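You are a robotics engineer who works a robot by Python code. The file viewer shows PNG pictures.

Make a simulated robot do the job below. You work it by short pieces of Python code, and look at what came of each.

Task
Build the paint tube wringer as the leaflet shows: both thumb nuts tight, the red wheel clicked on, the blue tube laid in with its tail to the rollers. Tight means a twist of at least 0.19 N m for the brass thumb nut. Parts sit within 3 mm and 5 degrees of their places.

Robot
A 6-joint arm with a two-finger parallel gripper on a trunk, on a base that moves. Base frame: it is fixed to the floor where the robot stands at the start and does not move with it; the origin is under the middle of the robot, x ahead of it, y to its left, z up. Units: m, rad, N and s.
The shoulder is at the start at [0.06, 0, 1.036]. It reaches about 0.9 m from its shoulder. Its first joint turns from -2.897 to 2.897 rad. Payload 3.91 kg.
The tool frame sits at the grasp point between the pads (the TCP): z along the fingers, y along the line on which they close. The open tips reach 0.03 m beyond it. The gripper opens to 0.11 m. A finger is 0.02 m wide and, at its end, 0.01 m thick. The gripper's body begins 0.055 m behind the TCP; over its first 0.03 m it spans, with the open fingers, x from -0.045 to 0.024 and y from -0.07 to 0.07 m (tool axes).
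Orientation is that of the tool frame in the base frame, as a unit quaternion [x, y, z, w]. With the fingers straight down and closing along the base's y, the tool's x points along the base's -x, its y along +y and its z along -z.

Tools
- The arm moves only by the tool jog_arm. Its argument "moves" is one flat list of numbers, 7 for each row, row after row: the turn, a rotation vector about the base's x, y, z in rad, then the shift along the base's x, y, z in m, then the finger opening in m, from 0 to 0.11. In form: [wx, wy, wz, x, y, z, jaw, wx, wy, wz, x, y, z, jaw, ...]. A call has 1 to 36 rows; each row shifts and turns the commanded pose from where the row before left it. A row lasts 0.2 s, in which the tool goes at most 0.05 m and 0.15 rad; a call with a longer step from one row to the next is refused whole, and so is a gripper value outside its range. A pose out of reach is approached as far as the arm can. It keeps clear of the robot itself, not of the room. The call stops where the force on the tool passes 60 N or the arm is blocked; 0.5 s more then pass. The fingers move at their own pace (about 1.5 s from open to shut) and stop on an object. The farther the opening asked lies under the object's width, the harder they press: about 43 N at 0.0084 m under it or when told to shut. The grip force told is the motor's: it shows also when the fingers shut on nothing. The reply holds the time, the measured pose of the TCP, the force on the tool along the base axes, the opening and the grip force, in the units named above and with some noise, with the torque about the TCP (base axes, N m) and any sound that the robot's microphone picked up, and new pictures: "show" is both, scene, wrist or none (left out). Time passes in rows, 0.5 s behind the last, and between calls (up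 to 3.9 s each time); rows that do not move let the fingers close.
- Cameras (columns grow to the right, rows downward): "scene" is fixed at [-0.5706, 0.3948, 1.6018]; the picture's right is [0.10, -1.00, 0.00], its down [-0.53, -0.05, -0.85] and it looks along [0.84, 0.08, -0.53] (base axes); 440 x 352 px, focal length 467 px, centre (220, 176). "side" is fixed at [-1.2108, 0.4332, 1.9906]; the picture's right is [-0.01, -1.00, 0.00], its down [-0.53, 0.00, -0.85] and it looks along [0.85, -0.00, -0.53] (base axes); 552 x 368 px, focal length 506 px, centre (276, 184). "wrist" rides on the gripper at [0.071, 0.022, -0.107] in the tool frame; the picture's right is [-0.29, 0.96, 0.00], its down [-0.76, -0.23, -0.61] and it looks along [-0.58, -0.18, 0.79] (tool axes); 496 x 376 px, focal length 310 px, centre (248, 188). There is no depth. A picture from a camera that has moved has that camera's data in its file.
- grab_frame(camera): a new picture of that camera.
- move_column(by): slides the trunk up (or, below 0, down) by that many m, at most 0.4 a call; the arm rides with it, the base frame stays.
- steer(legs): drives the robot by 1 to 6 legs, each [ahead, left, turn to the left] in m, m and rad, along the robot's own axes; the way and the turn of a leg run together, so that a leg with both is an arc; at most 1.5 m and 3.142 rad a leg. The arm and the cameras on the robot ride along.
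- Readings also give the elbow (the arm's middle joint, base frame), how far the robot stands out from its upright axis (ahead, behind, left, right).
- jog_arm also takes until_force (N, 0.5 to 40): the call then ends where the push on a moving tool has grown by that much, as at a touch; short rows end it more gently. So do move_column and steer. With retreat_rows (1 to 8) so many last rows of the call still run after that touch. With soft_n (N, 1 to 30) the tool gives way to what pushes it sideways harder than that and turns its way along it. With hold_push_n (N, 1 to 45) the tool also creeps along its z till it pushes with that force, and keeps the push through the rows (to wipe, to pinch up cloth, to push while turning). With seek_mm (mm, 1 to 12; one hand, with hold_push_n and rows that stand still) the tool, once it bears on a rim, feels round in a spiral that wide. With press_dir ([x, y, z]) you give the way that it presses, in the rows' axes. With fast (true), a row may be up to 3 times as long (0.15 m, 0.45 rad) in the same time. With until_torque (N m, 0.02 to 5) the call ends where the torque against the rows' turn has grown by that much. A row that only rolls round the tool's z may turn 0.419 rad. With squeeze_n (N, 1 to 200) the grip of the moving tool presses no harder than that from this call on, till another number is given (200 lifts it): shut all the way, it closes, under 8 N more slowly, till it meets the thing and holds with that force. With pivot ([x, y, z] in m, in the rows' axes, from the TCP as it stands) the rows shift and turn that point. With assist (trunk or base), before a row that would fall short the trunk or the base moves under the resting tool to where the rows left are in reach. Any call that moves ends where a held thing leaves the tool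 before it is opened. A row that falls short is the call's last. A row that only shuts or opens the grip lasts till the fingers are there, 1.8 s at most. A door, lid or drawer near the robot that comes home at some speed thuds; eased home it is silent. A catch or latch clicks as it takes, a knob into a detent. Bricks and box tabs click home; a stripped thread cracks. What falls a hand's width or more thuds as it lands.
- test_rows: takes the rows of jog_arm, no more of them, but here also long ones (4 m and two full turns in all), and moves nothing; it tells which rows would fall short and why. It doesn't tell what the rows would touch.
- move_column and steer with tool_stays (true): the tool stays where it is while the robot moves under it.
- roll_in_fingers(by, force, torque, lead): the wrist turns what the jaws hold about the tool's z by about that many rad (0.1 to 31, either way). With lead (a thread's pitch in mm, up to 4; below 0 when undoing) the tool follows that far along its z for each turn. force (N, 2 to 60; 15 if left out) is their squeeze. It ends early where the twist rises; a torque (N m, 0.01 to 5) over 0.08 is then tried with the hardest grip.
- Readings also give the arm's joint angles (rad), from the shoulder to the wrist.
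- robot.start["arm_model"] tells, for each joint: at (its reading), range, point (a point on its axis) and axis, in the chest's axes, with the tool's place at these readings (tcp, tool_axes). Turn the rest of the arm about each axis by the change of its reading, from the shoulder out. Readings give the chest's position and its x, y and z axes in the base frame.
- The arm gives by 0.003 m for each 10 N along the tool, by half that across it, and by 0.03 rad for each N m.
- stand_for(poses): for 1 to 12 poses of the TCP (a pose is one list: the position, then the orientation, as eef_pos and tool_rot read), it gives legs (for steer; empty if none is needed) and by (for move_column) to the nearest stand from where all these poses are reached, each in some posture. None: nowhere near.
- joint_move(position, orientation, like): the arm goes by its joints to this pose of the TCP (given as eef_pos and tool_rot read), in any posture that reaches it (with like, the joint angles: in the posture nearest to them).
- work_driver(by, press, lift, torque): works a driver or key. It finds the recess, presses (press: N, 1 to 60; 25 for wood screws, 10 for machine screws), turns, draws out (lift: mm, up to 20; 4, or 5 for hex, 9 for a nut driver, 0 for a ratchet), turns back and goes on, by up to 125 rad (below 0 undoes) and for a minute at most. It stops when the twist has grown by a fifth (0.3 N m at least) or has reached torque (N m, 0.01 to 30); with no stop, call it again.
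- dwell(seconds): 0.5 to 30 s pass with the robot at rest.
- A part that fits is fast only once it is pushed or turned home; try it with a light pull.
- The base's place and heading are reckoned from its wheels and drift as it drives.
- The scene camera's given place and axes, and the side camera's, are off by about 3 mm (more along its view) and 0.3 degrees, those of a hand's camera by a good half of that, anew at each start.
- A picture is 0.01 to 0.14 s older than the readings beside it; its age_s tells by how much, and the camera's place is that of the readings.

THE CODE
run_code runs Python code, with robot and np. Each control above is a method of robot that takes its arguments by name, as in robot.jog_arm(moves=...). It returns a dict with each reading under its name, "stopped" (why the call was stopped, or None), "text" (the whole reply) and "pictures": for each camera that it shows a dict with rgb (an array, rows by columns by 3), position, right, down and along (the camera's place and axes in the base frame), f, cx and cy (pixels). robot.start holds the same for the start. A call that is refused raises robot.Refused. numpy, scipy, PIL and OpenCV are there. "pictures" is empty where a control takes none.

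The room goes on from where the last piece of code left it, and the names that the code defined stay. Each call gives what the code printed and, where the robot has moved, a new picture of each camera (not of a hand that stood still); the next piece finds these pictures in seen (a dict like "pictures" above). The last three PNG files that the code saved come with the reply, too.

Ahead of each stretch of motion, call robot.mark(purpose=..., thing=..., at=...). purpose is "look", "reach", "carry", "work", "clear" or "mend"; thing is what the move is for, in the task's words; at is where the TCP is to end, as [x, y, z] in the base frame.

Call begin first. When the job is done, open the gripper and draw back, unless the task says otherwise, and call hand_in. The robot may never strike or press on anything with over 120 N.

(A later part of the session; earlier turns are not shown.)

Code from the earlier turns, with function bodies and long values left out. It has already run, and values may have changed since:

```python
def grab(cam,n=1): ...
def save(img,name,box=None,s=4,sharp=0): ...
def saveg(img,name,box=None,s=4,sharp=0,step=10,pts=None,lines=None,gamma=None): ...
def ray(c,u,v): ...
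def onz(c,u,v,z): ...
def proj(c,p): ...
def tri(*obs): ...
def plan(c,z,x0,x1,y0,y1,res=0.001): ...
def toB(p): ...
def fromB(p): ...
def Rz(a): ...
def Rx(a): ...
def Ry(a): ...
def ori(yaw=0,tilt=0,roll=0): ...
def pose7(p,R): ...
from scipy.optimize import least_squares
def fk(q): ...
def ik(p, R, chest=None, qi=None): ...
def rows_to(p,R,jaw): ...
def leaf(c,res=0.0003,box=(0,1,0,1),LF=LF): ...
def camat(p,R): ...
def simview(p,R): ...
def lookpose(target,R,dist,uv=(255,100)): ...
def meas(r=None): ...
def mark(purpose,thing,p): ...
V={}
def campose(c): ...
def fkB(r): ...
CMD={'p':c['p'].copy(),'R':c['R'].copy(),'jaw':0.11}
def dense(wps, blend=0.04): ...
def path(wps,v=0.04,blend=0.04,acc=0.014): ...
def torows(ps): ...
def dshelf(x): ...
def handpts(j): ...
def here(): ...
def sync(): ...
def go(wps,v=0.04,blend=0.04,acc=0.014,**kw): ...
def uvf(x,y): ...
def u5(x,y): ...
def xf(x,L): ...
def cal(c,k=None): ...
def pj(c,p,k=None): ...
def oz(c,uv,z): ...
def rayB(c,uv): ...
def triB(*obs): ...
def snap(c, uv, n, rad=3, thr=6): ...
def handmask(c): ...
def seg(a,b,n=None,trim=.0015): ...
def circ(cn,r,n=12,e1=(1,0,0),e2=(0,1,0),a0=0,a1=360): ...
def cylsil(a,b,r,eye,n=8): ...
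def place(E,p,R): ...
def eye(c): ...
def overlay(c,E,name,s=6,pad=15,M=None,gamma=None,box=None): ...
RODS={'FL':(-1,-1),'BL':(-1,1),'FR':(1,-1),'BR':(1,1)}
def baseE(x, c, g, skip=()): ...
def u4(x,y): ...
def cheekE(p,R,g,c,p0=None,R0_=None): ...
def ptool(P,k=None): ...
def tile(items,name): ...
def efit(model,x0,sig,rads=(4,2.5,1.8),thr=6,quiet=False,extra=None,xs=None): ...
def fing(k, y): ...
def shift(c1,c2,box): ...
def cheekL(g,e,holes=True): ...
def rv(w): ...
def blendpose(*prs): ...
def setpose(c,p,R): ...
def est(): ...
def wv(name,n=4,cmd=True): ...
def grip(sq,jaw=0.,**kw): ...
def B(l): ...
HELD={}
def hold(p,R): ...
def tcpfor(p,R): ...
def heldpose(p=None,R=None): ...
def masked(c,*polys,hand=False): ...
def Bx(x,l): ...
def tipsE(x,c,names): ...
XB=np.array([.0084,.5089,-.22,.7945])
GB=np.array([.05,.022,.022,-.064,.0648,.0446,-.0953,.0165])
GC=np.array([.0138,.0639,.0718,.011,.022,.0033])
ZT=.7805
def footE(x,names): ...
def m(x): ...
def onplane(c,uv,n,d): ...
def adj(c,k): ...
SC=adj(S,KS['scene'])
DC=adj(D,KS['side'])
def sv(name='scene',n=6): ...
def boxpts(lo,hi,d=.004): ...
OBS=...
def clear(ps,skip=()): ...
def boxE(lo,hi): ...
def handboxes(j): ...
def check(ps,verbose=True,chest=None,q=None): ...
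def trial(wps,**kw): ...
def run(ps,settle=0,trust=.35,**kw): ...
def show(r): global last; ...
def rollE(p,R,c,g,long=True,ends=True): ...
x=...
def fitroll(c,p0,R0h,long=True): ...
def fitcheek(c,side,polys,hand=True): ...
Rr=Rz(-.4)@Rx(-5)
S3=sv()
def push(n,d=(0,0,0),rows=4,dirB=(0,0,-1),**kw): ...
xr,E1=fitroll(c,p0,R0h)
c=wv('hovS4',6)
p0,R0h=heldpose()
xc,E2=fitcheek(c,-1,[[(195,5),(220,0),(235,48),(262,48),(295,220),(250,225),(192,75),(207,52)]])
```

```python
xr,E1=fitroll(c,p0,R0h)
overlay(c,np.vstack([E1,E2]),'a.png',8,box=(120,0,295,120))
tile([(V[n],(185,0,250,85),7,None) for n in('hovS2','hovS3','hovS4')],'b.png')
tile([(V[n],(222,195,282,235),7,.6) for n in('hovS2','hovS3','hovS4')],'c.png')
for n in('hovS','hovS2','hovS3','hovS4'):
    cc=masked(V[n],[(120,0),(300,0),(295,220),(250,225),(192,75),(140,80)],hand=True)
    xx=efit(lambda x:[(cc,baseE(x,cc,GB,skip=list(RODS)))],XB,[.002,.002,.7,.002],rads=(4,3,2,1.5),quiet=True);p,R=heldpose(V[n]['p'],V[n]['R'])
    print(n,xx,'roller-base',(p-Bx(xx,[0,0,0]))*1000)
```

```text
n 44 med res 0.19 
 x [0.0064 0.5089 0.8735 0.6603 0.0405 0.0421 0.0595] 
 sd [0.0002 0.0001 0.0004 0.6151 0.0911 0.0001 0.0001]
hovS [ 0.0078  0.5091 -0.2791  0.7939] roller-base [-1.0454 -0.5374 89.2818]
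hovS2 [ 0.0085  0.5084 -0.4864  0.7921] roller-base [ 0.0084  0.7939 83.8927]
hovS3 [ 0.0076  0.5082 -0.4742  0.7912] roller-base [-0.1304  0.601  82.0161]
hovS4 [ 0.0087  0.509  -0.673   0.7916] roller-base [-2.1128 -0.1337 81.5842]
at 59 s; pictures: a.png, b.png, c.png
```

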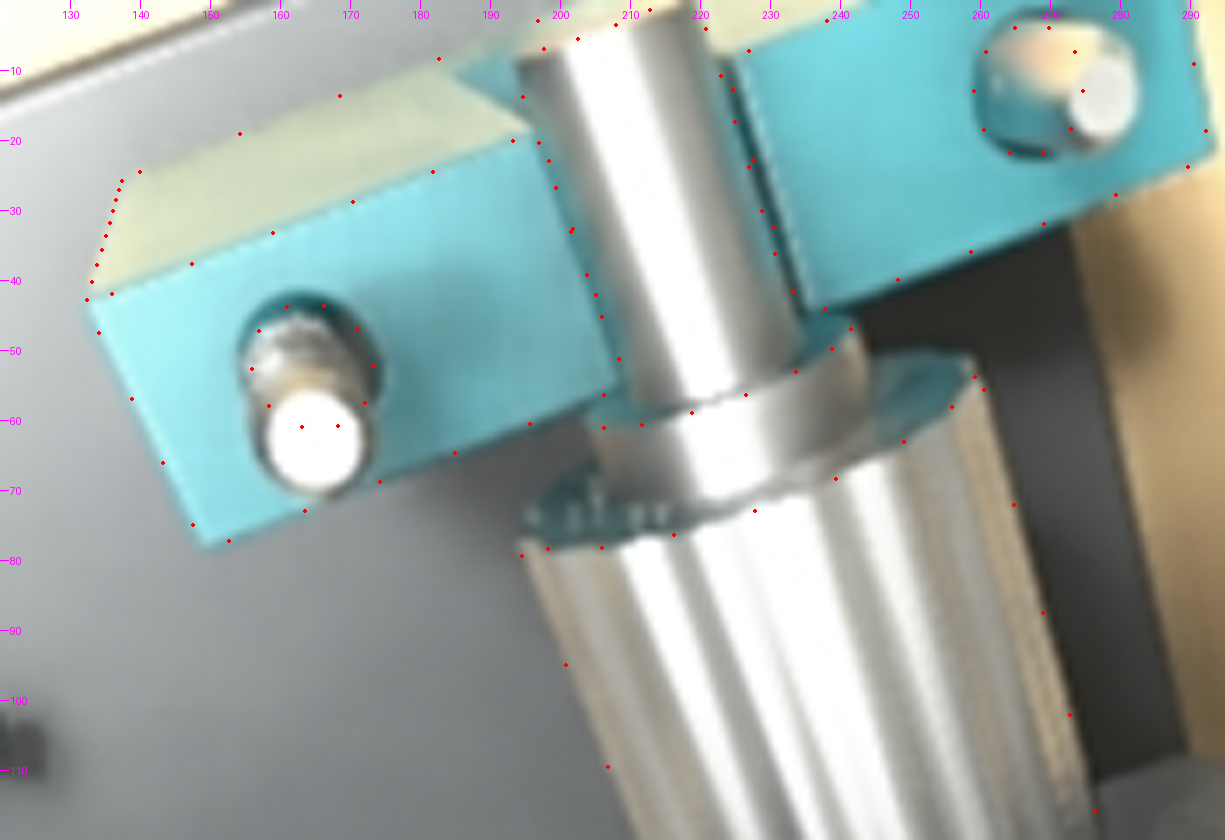

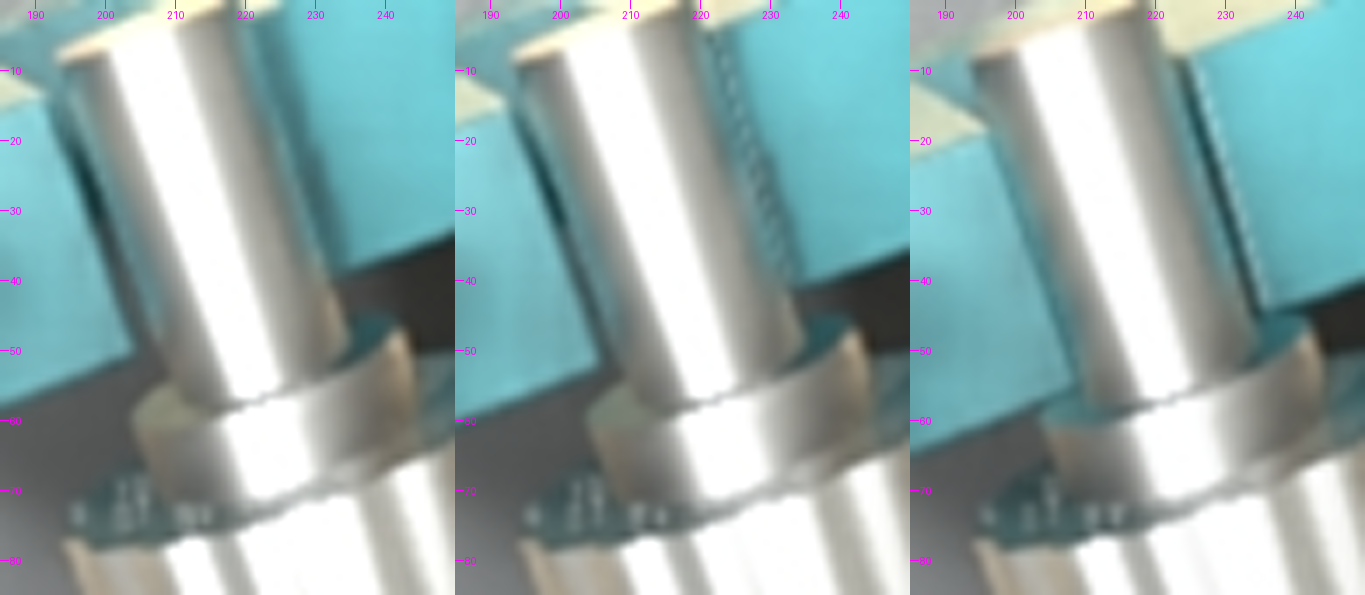

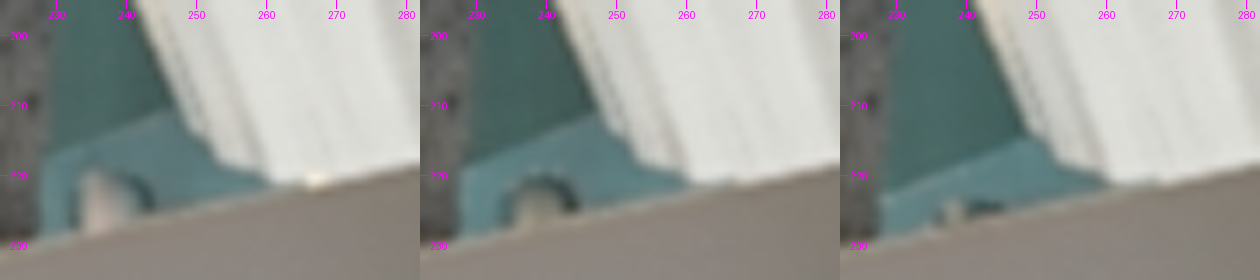

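```python
pt=np.array([.0077,.5090,0])
go([tcpfor(pt+[0,0,.8765],Rr)],v=.002,acc=.002,settle=1)
c=wv('hovS5',4);p0,R0h=heldpose()
xc,E2=fitcheek(c,-1,[[(195,5),(220,0),(235,48),(262,48),(295,220),(250,225),(192,75),(207,52)]]);print((p0-xc[:3])*1000)
tile([(V[n],(185,0,250,85),7,None) for n in('hovS2','hovS5')]+[(V[n],(222,195,252,235),7,.6) for n in('hovS2','hovS5')],'b.png')
```

```text
rows 2 shelf 0.086 wall 0.254 bench 0.0790 ikerr 0.0000 elbow 1.84 q5 0.80..0.81 q6 1.40..1.40 dq 0.01
   clear {}
t 60.2 p [0.0096 0.5027 0.8967] F [-0.1 -0.1 -1.2] T [-0.03  0.02  0.  ] open 0.0266 grip 42.7 stop None {}
   est [0.0094 0.5029 0.8957] err mm [-0.1 -0.2 -0.7] rot deg [-0.09 -0.07  0.23]
n 58 med res 0.27 
 x [-0.0412  0.5089  0.7948 -0.6368] 
 sd [0.     0.     0.0002 0.079 ]
[48.8143  0.0401 81.4137]
at 60 s; pictures: scene, wrist, side, b.png
```

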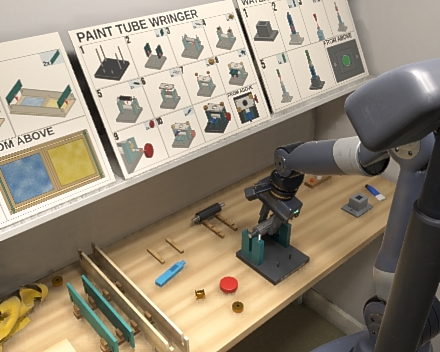

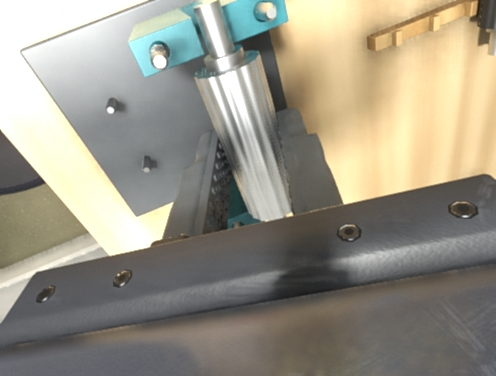

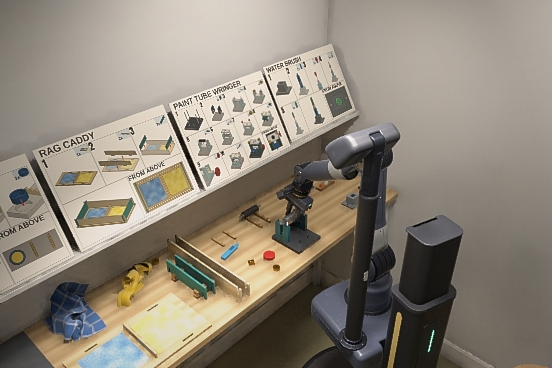

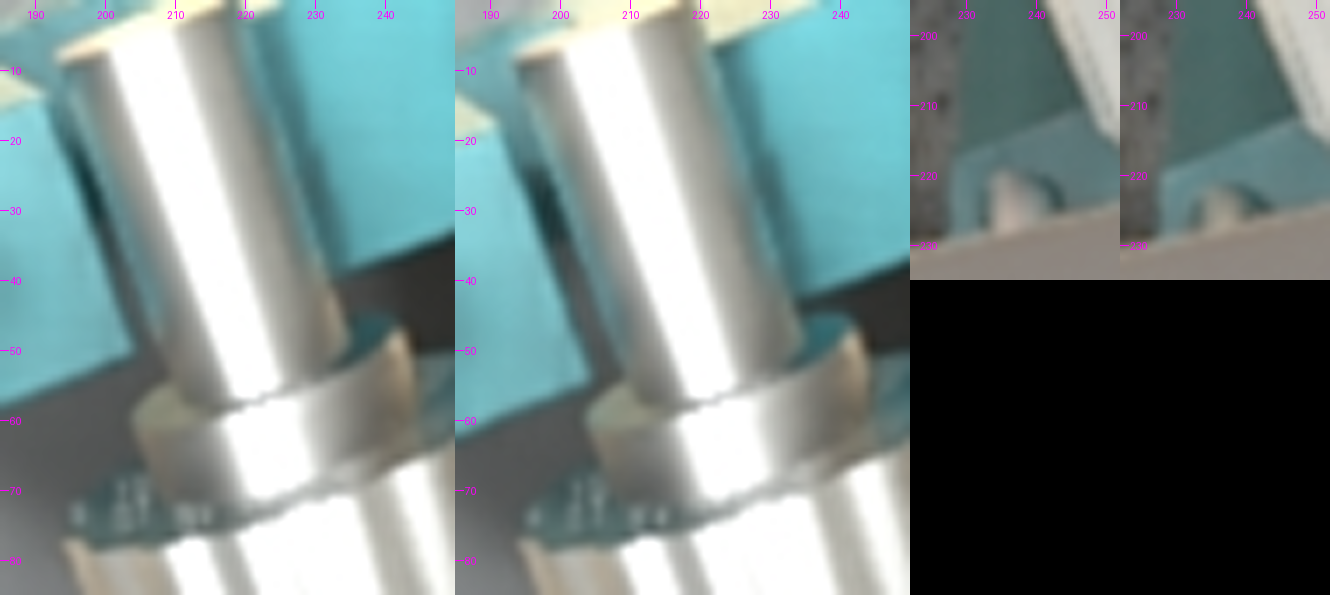

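```python
pt=np.array([.0078,.5088,0])
r=go([tcpfor(pt+[0,0,.862],Rr)],v=.002,acc=.002,until_force=7)
print(heldpose()[0])
if not r['stopped']:
    r=go([tcpfor(pt+[0,0,.818],Rr)],v=.005,acc=.005,until_force=7);print(heldpose()[0])
```

```text
rows 8 shelf 0.088 wall 0.255 bench 0.0662 ikerr 0.0000 elbow 1.84 q5 0.76..0.80 q6 1.39..1.39 dq 0.01
   clear {}
t 62.1 p [0.0104 0.503  0.8816] F [ 0.1  0.5 -0.9] T [ 0.01 -0.    0.  ] open 0.0266 grip 43.1 stop None {}
   est [0.0101 0.5027 0.8813] err mm [ 0.5 -0.3 -0.7] rot deg [-0.11 -0.06  0.2 ]
[0.0078 0.5088 0.862 ]
rows 9 shelf 0.098 wall 0.255 bench 0.0222 ikerr 0.0000 elbow 1.87 q5 0.62..0.74 q6 1.38..1.39 dq 0.02
   clear {'cheeks': ('body', 20.4), 'rods': ('body', 9.0), 'base': ('f-', 8.2)}
t 64.7 p [0.0098 0.5016 0.8418] F [-0.9  0.5 -1.3] T [-0.06  0.02  0.02] open 0.0266 grip 43.2 stop stopped in row 9: the force on the tool changed by as much as was asked; the commanded pose now lies on the row's line, as far along as the tool got {}
   est [0.0098 0.5021 0.8412] off line mm [ 0.2 -0.9  0. ]
[0.0078 0.5088 0.8212]
at 65 s; pictures: scene, wrist, side
```

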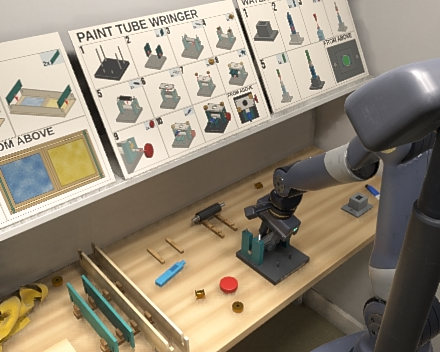

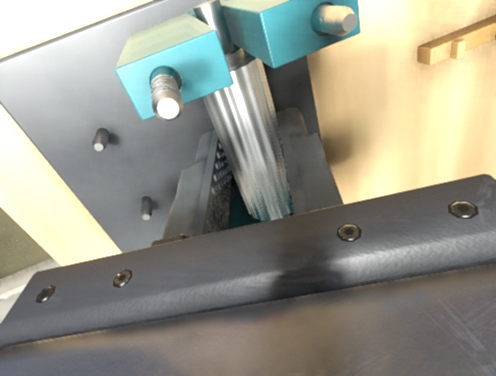

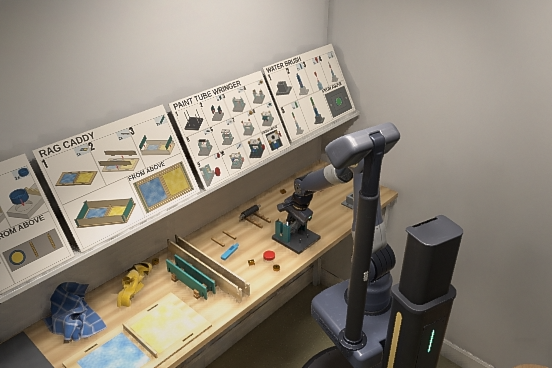

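```python
c=wv('seatS',6)
def around(c,p,h): u,v=pj(c,np.array(p));return (max(int(u-h),0),max(int(v-h),0),int(u+h),int(v+h))
P2=[.2187,.7388,.7885]
tile([(V[n],around(V[n],P2,16),14,.6) for n in('v1','hovA','hovB')],'a.png')
tile([(SC,around(SC,[-.2147,.5061,.7885],10),22,.7),(SC,around(SC,P2,10),22,.7),(DC,around(DC,[-.2147,.5061,.7885],8),26,.7)],'b.png')
```

```text
at 65 s; pictures: a.png, b.png
```

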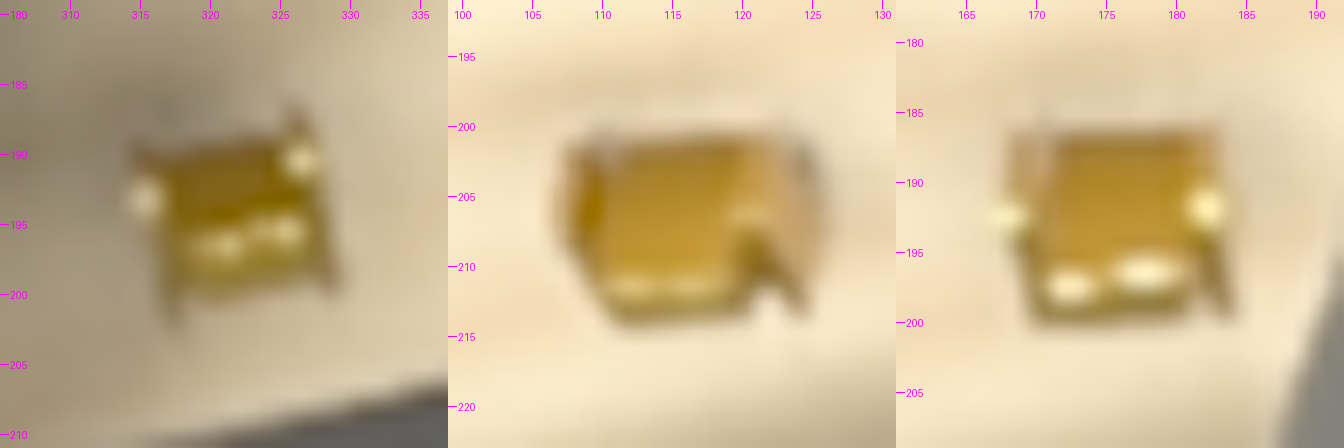

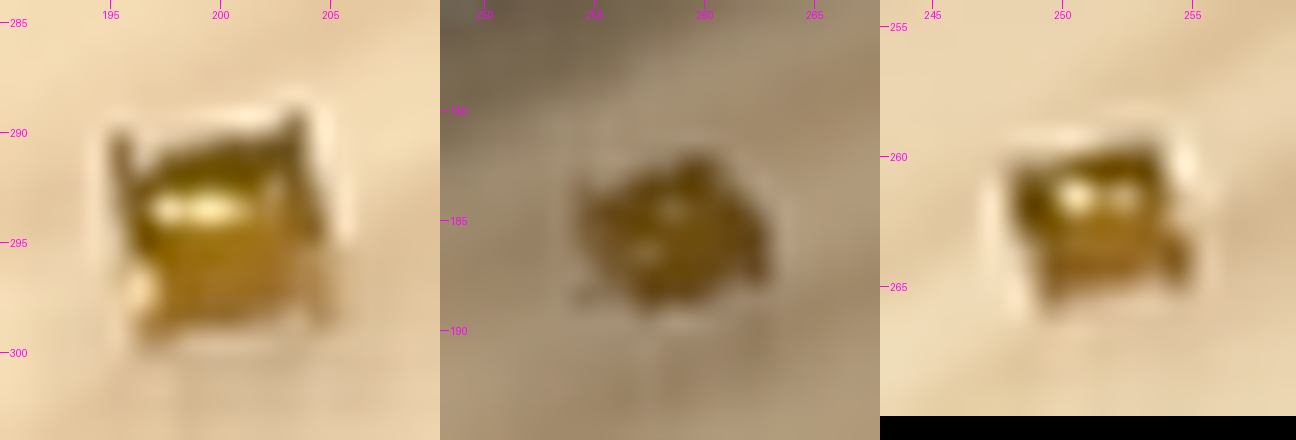

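```python
def yawof(p1,p2): d=p2-p1;return np.degrees(np.arctan2(d[1],d[0]))
print(yawof(oz(SC,(195.5,290),.797),oz(SC,(203.5,289),.797)),yawof(oz(SC,(196.7,299.6),.783),oz(SC,(204.8,298.6),.783)),oz(SC,(200.1,294.3),.79))
print(yawof(oz(V['v1'],(326.5,190.5),.795),oz(V['v1'],(315.3,193.2),.795)),triB((V['v1'],(321.7,194.7)),(V['hovA'],(116.3,207.2)),(V['hovB'],(175.8,193.3)),(SC,(258.6,185.6))))
P1=oz(SC,(200.1,294.3),.79);Rg=ori(-32,0)
CMD['jaw']=.04
wps=[(CMD['p']+[0,-.012,.095],None,.04),((-.07,.5,.945),ori(-5,8,55),.04),((P1[0]+.015,P1[1],.92),ori(-30,0,3),.038),((P1[0],P1[1],.853),Rg,.036)]
ps=trial(wps)
assert clear(ps)>.006
mark('clear','steel roller',wps[0][0])
run([(CMD['p'],CMD['R'],.04)])
mark('reach','brass block',(P1[0],P1[1],.817))
go(wps,settle=3)
c=wv('pre1',6);saveg(c['rgb'],'a.png',around(c,P1,45),12,step=5,gamma=.7)
```

```text
-32.220282825356435 -32.552351880024084 [-0.214   0.5065  0.79  ]
-18.017858152011403 (array([0.2181, 0.7379, 0.7885]), [[0.11, 0.55], [-1.05, 0.33], [0.92, -0.65], [-0.01, 0.05]])
rows 15 shelf 0.036 wall 0.228 bench 0.0369 ikerr 0.0000 elbow 1.53 q5 0.67..1.22 q6 0.97..1.39 dq 0.12
   clear {'rods': ('f-', 18.1), 'base': ('f-', 22.8)}
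   clear {'rods': ('f-', 18.1), 'base': ('f-', 22.8)}
t 65.3 p [0.0099 0.5012 0.842 ] F [ 0.3 -0.4  0.3] T [-0.01  0.01  0.03] open 0.0401 grip 0.1 stop None {'mean force': [-0.02, 0.11, -0.12]}
   est [0.0098 0.5016 0.8413] err mm [ 0.2 -1.4  0.1] rot deg [-0.08  0.18  0.23]
rows 15 shelf 0.036 wall 0.228 bench 0.0369 ikerr 0.0000 elbow 1.53 q5 0.67..1.22 q6 0.97..1.39 dq 0.12
   clear {'rods': ('f-', 18.1), 'base': ('f-', 22.8)}
t 68.9 p [-0.2176  0.5051  0.8517] F [-0.4 -0.1  0.2] T [-0.01  0.02  0.01] open 0.0369 grip 0.1 stop None {'mean force': [0.11, 0.44, -0.47]}
   est [-0.2173  0.5041  0.8518] err mm [-3.3 -2.4 -1.2] rot deg [-0.15 -0.01  0.09]
at 69 s; pictures: scene, wrist, side, a.png
```

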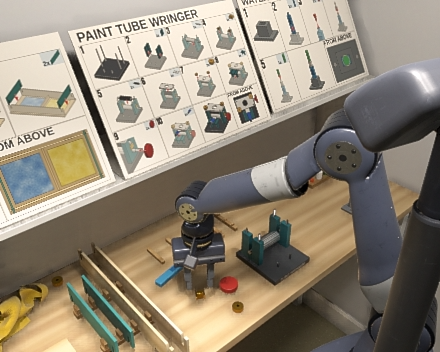

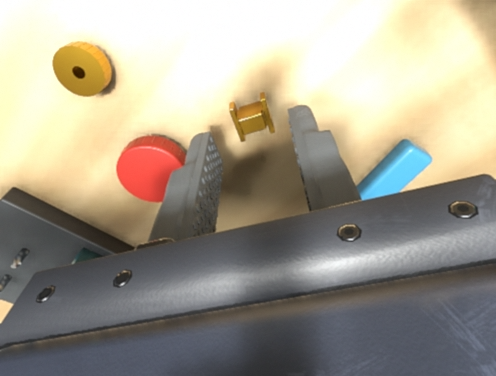

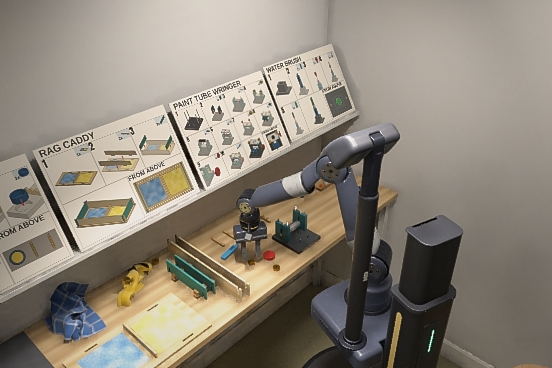

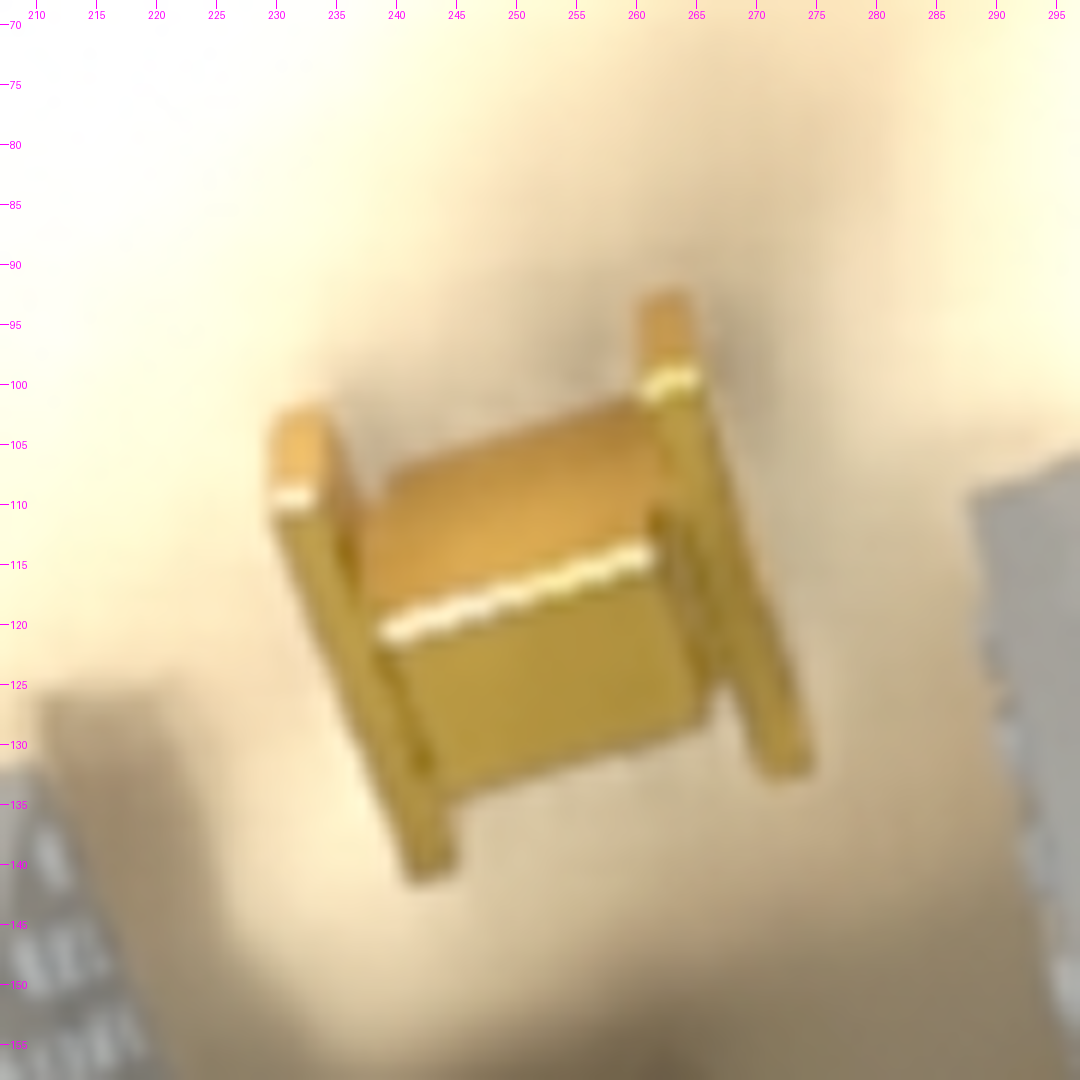

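```python
CMD['p']=np.array([P1[0]-.0002,P1[1]-.0006,.8528]);setpose(c,*est())
def u12(x,y,box=around(V['pre1'],P1,45)): return (207+x/12,68+y/12)
# local x along the flange axis (image left = +x), y across
bo=[(('X',-1,'Y',-1,'T'),(700,371)),(('X',1,'Y',-1,'T'),(268,503)),(('X',1,'Y',1,'T'),(407,892)),(('X',-1,'Y',1,'T'),(818,775)),
(('I',-1,'Y',1,'T'),(760,787)),(('I',1,'Y',1,'T'),(461,879)),(('X',-1,'Y',-1,'B'),(690,283)),(('X',1,'Y',-1,'B'),(268,415)),(('I',-1,'Y',-1,'B'),(637,298)),
(('x',1,'y',-1,'t'),(377,638)),(('x',-1,'y',-1,'t'),(657,550)),(('x',-1,'y',1,'t'),(712,727)),(('x',1,'y',-1,'b'),(385,475))]
def f(y):
    g=dict(zip('XIYTBxyt',y[3:]));g['b']=0
    return np.concatenate([pj(c,xf(y,[g[l[0]]*l[1],g[l[2]]*l[3],ZT+g[l[4]]]))-u12(*uv) for l,uv in bo]+[[(g['T']+g['B']-g['t'])*200]])
s=least_squares(f,[P1[0],P1[1],-32,.01,.008,.011,.015,.003,.007,.005,.018]);print(s.x[:3],s.x[3:]*1000,s.fun.round(1))
tile([(c,(40,30,125,110),8,.8),(c,(105,125,200,210),7,.8)],'a.png')
```

```text
[ -0.2141   0.5065 -31.0024] [10.6082  7.8574 10.7059 14.5065  3.5161  6.828   4.6257 18.7026] [-0.1 -0.1 -0.6  0.1  0.  -0.1  0.  -0.   0.3  0.2 -0.1 -0.2 -0.1  0.1  0.4 -0.2 -0.2  0.2 -0.  -0.2  0.2  0.1  0.1  0.   0.2 -0.  -0.1]
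at 69 s; pictures: a.png
```

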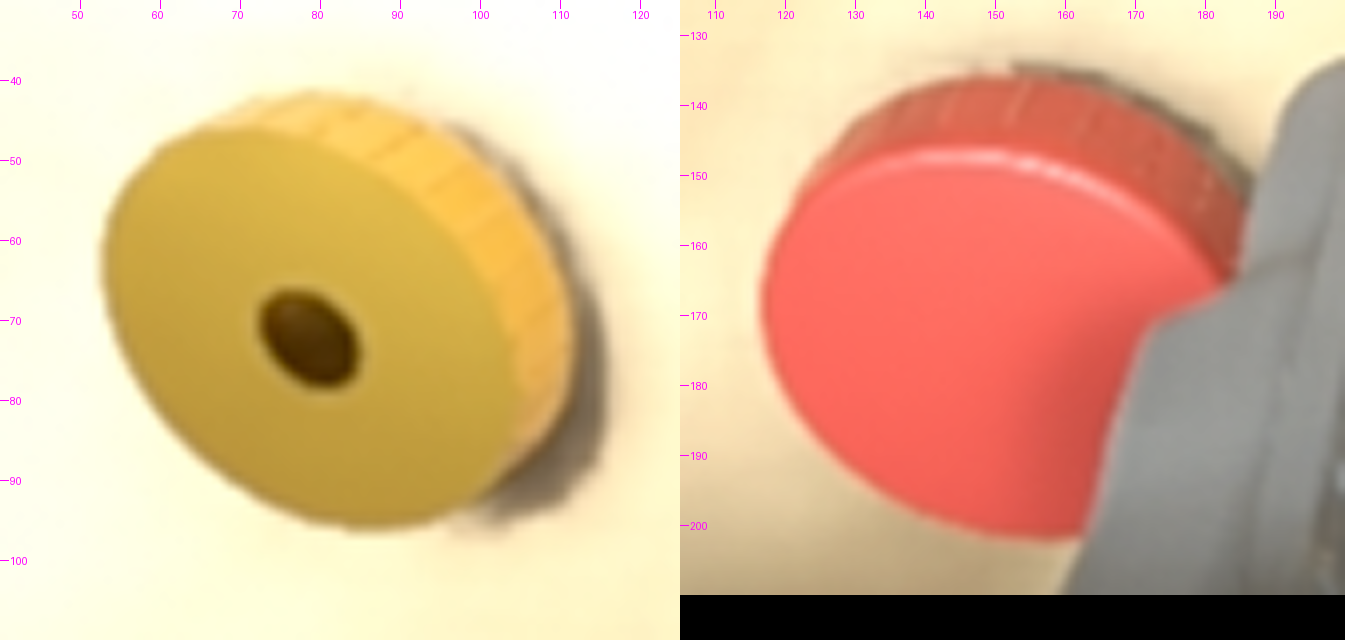

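```python
X1=s.x[:3].copy();GK=dict(zip('XIYTBxyt',s.x[3:]))
def path(wps,v=0.04,blend=0.04,acc=0.014):
    T,at=dense(wps,blend);n=1
    while True:
        k=np.arange(n,0,-1);dec=np.minimum(k*acc,.0025*k**1.5) if v>.006 else k*acc
        st=np.minimum(v,np.minimum(np.arange(1,n+1)*acc,dec))
        if st.sum()>=T-1e-9: break
        n+=1
    us=np.cumsum(st)/st.sum()*T
    return [at(min(u,T)) for u in us]
def blockE(p,R):
    g=GK;X,I,Y,T,Bt,x_,y_,t=[g[k] for k in 'XIYTBxyt'];E=[seg((-x_,y_,t),(x_,y_,t),8),seg((-x_,-y_,0),(x_,-y_,0),8)]
    for s_ in(-1,1):
        E+=[seg((s_*I,Y,T),(s_*X,Y,T),3,.0009),seg((s_*I,-Y,Bt),(s_*X,-Y,Bt),3,.0009),seg((s_*X,-Y,T),(s_*X,Y,T),8),seg((s_*I,y_+.003,T),(s_*I,Y,T),3,.0008),seg((s_*X,-Y,Bt),(s_*X,-Y,T),4)]
    E.append(seg((-I,-Y,Bt),(-I,-Y,T),3))
    return place(np.vstack(E),p,R)
Rg=ori(X1[2],0);pg=np.array([X1[0],X1[1],ZT+.0375])
go([(pg,Rg,.032)],v=.02,acc=.008)
grip(25)
hold([X1[0],X1[1],ZT],Rz(X1[2]));HELD['p'][1]=0
tg=tcpfor(B([-.05,.0004,.080]),Rz(-.7))
mark('carry','brass block',tcpfor(B([-.05,0,.034]),Rz(-.7))[0])
go([(CMD['p']+[0,0,.05],None,None),(tg[0]+[-.05,0,.022],ori(-5,0),None),(tg[0]+[0,0,.02],tg[1],None),tg],settle=4,v=.03,blend=.03,trust=.2)
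c=wv('hov1',6);p0,R0h=heldpose()
overlay(c,np.vstack([blockE(p0,R0h),cheekE(B([-.05,0,0]),Rz(-.7),GC,c)]),'a.png',8,pad=20)
```

```text
rows 5 shelf 0.048 wall 0.229 bench 0.0075 ikerr 0.0000 elbow 1.59 q5 0.96..1.04 q6 0.96..0.97 dq 0.03
   clear {}
t 70.2 p [-0.2142  0.5065  0.8179] F [ 0.4  0.8 -0.3] T [ 0.01 -0.01 -0.01] open 0.0337 grip 0.0 stop None {}
   est [-0.2144  0.5065  0.8179] err mm [-0.3  0.  -0.1] rot deg [-0.16  0.15 -0.02]
t 71.3 p [-0.2141  0.5065  0.8183] F [-0.2 -0.8  1.9] T [-0.01 -0.01 -0.02] open 0.0206 grip 23.6 stop None {'mean force': [-0.04, -0.18, 0.62]}
   est [-0.2143  0.5064  0.8182] err mm [-0.1 -0.1  0.2] rot deg [-0.09  0.23 -0.03]
rows 13 shelf 0.037 wall 0.229 bench 0.0203 ikerr 0.0000 elbow 1.57 q5 0.99..1.25 q6 0.01..0.96 dq 0.14
   clear {'cheeks': ('f-', 15.8), 'rods': ('f+', 11.3)}
t 74.8 p [-0.0403  0.5107  0.9118] F [0.  0.1 0.1] T [-0.02 -0.01 -0.02] open 0.0206 grip 23.5 stop None {'mean force': [-0.23, -0.32, -0.42]}
   est [-0.0403  0.5103  0.9121] err mm [1.3 0.8 0.1] rot deg [-0.14  0.17 -0.32]
at 75 s; pictures: scene, wrist, side, a.png
```

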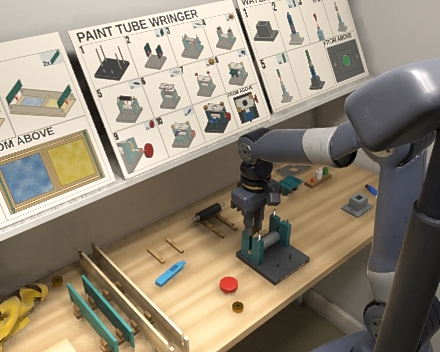

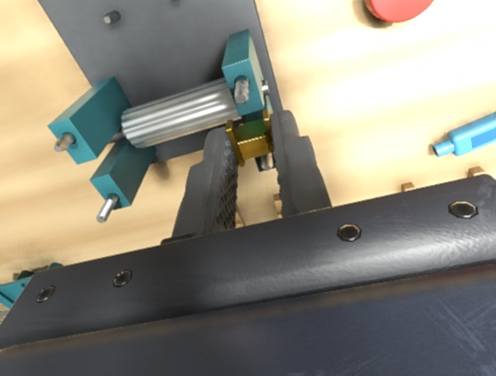

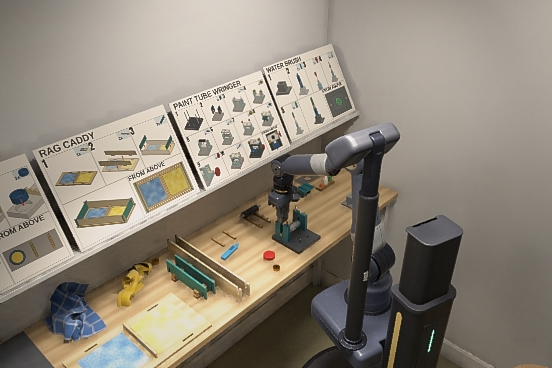

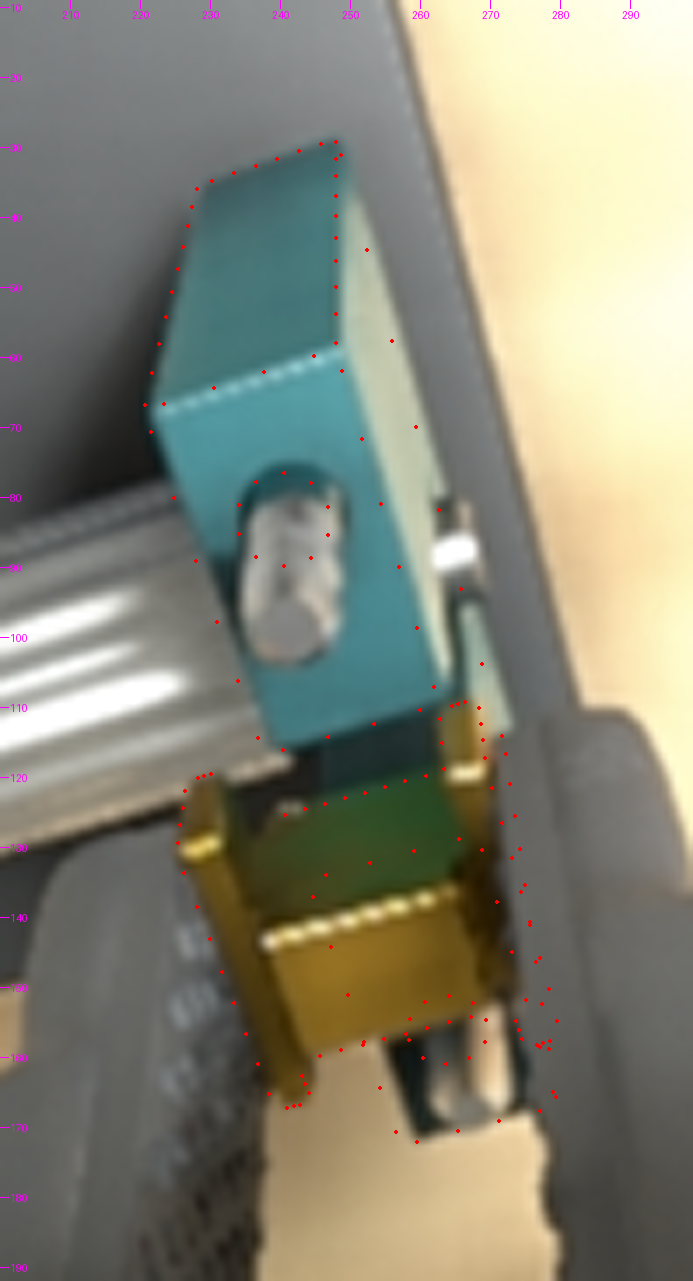

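```python
def fitblock(c,p0,R0h):
    cc=masked(c,[(269.5,108),(310,100),(330,220),(276,220),(274,150)])
    return efit(lambda x:[(cc,blockE(x[:3],Rx(x[3])@R0h))],np.r_[p0,0],[.0005,.001,.0003,1],rads=(3,2,1.5))
xk=fitblock(c,p0,R0h)
xc,E2=fitcheek(c,-1,[[(222,120),(262,112),(262,105),(280,105),(275,156),(240,170)],[(232,76),(251,76),(251,105),(232,105)]])
print('block-cheek',(xk[:3]-xc[:3])*1000,'est-cmd',(est()[0]-CMD['p'])*1000)
xc2,E3=fitcheek(c,1,[])
overlay(c,np.vstack([blockE(xk[:3],R0h),E2,E3]),'a.png',5,pad=10)
```

```text
n 47 med res 0.35 
 x [-0.0414  0.5095  0.8737 -2.5964] 
 sd [0.0001 0.0002 0.0005 0.5601]
n 55 med res 0.10 
 x [-0.0426  0.509   0.7944  0.0943] 
 sd [0.0001 0.0001 0.0003 0.1293]
block-cheek [ 1.2104  0.4825 79.2639] est-cmd [1.0523 0.6675 0.0543]
n 100 med res 0.16 
 x [ 0.0582  0.509   0.7943 -0.2568] 
 sd [0.0001 0.0001 0.0002 0.1034]
at 75 s; pictures: a.png
```

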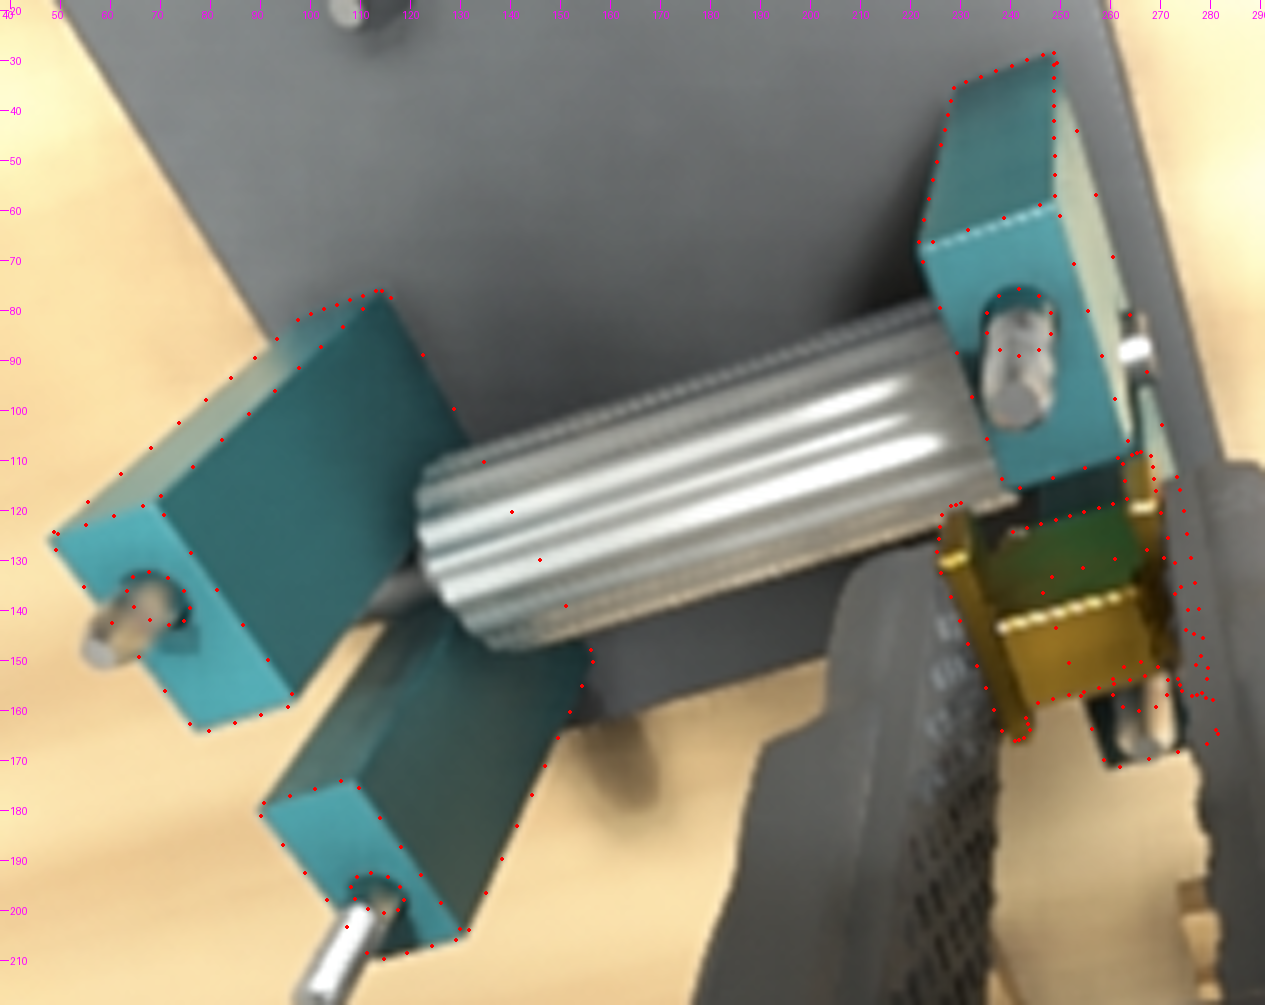

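```python
pt=np.r_[p0[:2]+[-.0007,-.0003],0];Rk=Rz(-.2)
r=go([tcpfor(pt+[0,0,.871],Rk),tcpfor(pt+[0,0,.856],Rk)],v=.0025,acc=.0025,blend=.003,until_force=5)
print(heldpose()[0])
if not r['stopped']:
    r=go([tcpfor(pt+[0,0,.8295],Rk)],v=.005,acc=.005,until_force=4);print(heldpose()[0])
```

```text
rows 8 shelf 0.036 wall 0.255 bench 0.0830 ikerr 0.0000 elbow 1.62 q5 1.14..1.18 q6 0.00..0.01 dq 0.01
   clear {'cheeks': ('f-', 2.8), 'rods': ('F-', 10.7)}
t 76.8 p [-0.0422  0.509   0.8943] F [ 0.1 -0.1 -0.3] T [ 0.01 -0.01  0.  ] open 0.0206 grip 23.6 stop None {}
   est [-0.0422  0.5089  0.8938] err mm [-0.2 -0.5  0.3] rot deg [-0.1   0.14  0.05]
[-0.0421  0.5093  0.856 ]
rows 6 shelf 0.037 wall 0.255 bench 0.0565 ikerr 0.0000 elbow 1.65 q5 1.06..1.12 q6 0.00..0.00 dq 0.01
   clear {'cheeks': ('f-', 2.8), 'rods': ('F-', 10.3)}
t 78.5 p [-0.0414  0.5072  0.8667] F [ 1.  -0.3  0.6] T [ 0.    0.   -0.01] open 0.0206 grip 23.2 stop None {}
   est [-0.0414  0.5083  0.8665] err mm [ 0.7 -1.  -0.5] rot deg [-0.08  0.13  0.02]
[-0.0421  0.5093  0.8295]
at 78 s; pictures: scene, wrist, side
```

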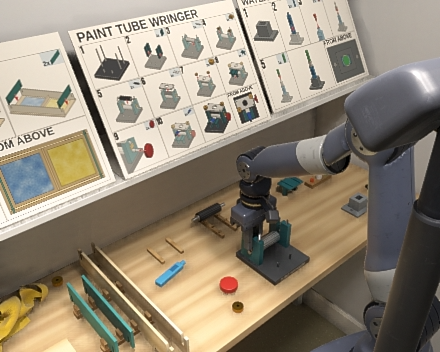

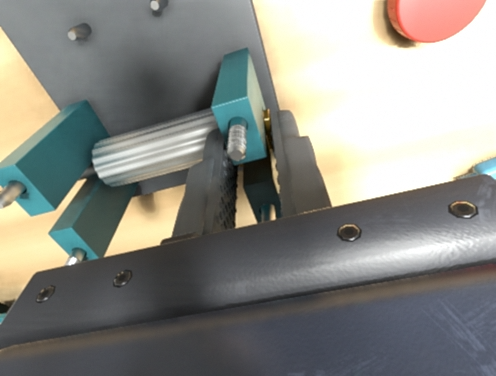

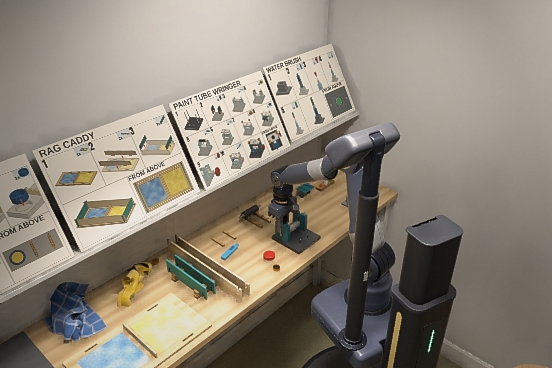

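```python
OBS['steel']=B(np.vstack([circ((a,0,.026),.014,16,(0,1,0),(0,0,1))[:,:3] for a in np.linspace(-.038,.038,20)]+[circ((a,0,.026),.005,8,(0,1,0),(0,0,1))[:,:3] for a in np.linspace(.057,.083,8)]))
OBS['tray']=boxpts((.235,.62,.78),(.315,.695,.825),.008)
OBS['brush']=boxpts((.31,.585,.78),(.43,.645,.86),.008)
P2=np.array([.2181,.7379,-18]);Rg=ori(P2[2],27);tip=xf(P2,[0,.0015,ZT+.0085]);pg=tip-Rg[:,2]*.03
CMD['jaw']=.03
wps=[(CMD['p']+[0,-.004,.078],None,.034),((.10,.55,.935),ori(-10,27),.036),((.185,.665,.878),ori(-18,32),.036),(pg-Rg[:,2]*.03,ori(-18,29),.036)]
ps=trial(wps,blend=.03);trial(wps+[(pg,Rg,.036)],blend=.03)
mark('clear','brass block',wps[0][0])
run([(CMD['p'],CMD['R'],.03)])
mark('reach','second brass block',pg)
go(wps,settle=3,blend=.03,trust=.15)
c=wv('pre2',6,cmd=False);p0=np.r_[P2[:2],ZT]
x=efit(lambda x:[(c,blockE(x[:3],Rz(x[3])))],np.r_[p0,P2[2]],[.002,.002,.0004,3],rads=(4,3,2,1.5))
overlay(c,blockE(x[:3],Rz(x[3])),'a.png',12,pad=20,gamma=.7)
S3=sv();saveg(S3['rgb'],'c.png',(230,205,310,275),13,gamma=.7)
```

```text
rows 16 shelf 0.005 wall 0.063 bench 0.0309 ikerr 0.0000 elbow 1.13 q5 0.57..1.26 q6 -0.24..0.00 dq 0.14
   clear {'cheeks': ('f-', 7.9), 'rods': ('F-', 14.1), 'steel': ('f-', 16.2), 'tray': ('f-', 3.0)}
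rows 17 shelf 0.005 wall 0.048 bench 0.0040 ikerr 0.0000 elbow 1.06 q5 0.57..1.26 q6 -0.24..0.00 dq 0.14
   clear {'cheeks': ('f-', 7.9), 'rods': ('F-', 14.1), 'steel': ('f-', 15.9), 'tray': ('f-', 3.1)}
t 79.0 p [-0.041   0.5071  0.8672] F [ 0.2 -0.6  1.6] T [ 0.01  0.01 -0.02] open 0.0304 grip 0.0 stop None {'mean force': [-0.06, -0.2, -0.07]}
   est [-0.0412  0.508   0.8671] err mm [ 0.8 -1.3  0.1] rot deg [-0.12  0.13  0.05]
rows 16 shelf 0.005 wall 0.063 bench 0.0309 ikerr 0.0000 elbow 1.13 q5 0.57..1.26 q6 -0.24..0.00 dq 0.14
   clear {'cheeks': ('f-', 7.9), 'rods': ('F-', 14.1), 'steel': ('f-', 16.2), 'tray': ('f-', 3.0)}
Traceback (most recent call last):
  File "code67", line 12, in <module>
    go(wps,settle=3,blend=.03,trust=.15)
    ~~^^^^^^^^^^^^^^^^^^^^^^^^^^^^^^^^^^
  File "code15", line 65, in go
    assert ms>0.008 and mw>0.003 and me<0.002,'clearance'
           ^^^^^^^^^^^^^^^^^^^^^^^^^^^^^^^^^^
AssertionError: clearance
at 79 s; pictures: scene, wrist, side
```

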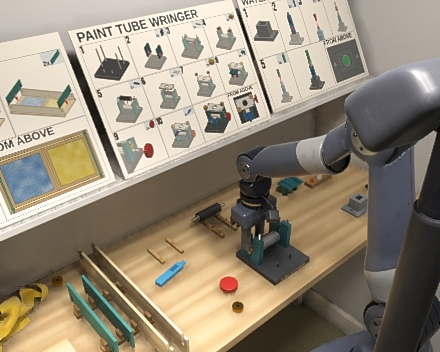

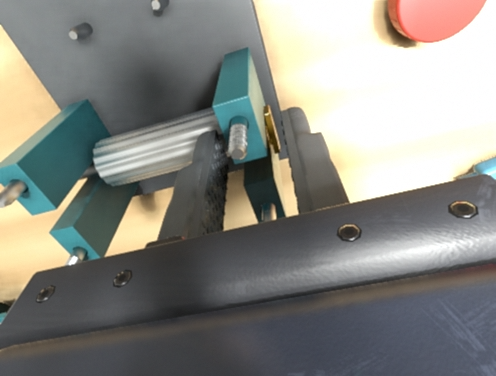

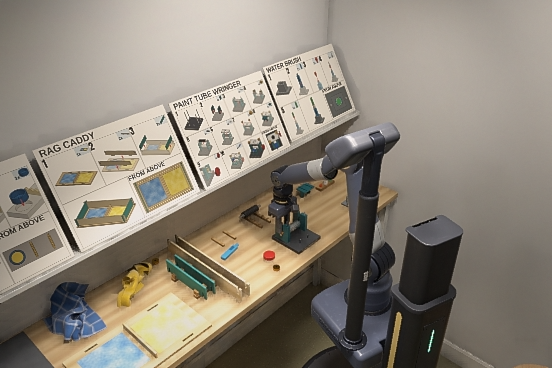

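```python
c=wv('rel1',4)
overlay(c,blockE(B([-.0504,0,.031]),np.eye(3)),'c.png',12,pad=15,gamma=.7)
saveg(V['preB']['rgb'],'a.png',(290,40,496,215),6,gamma=.7)
saveg(V['hovB']['rgb'],'b.png',(0,150,150,245),9,gamma=.8)
```

```text
at 79 s; pictures: c.png, a.png, b.png
```

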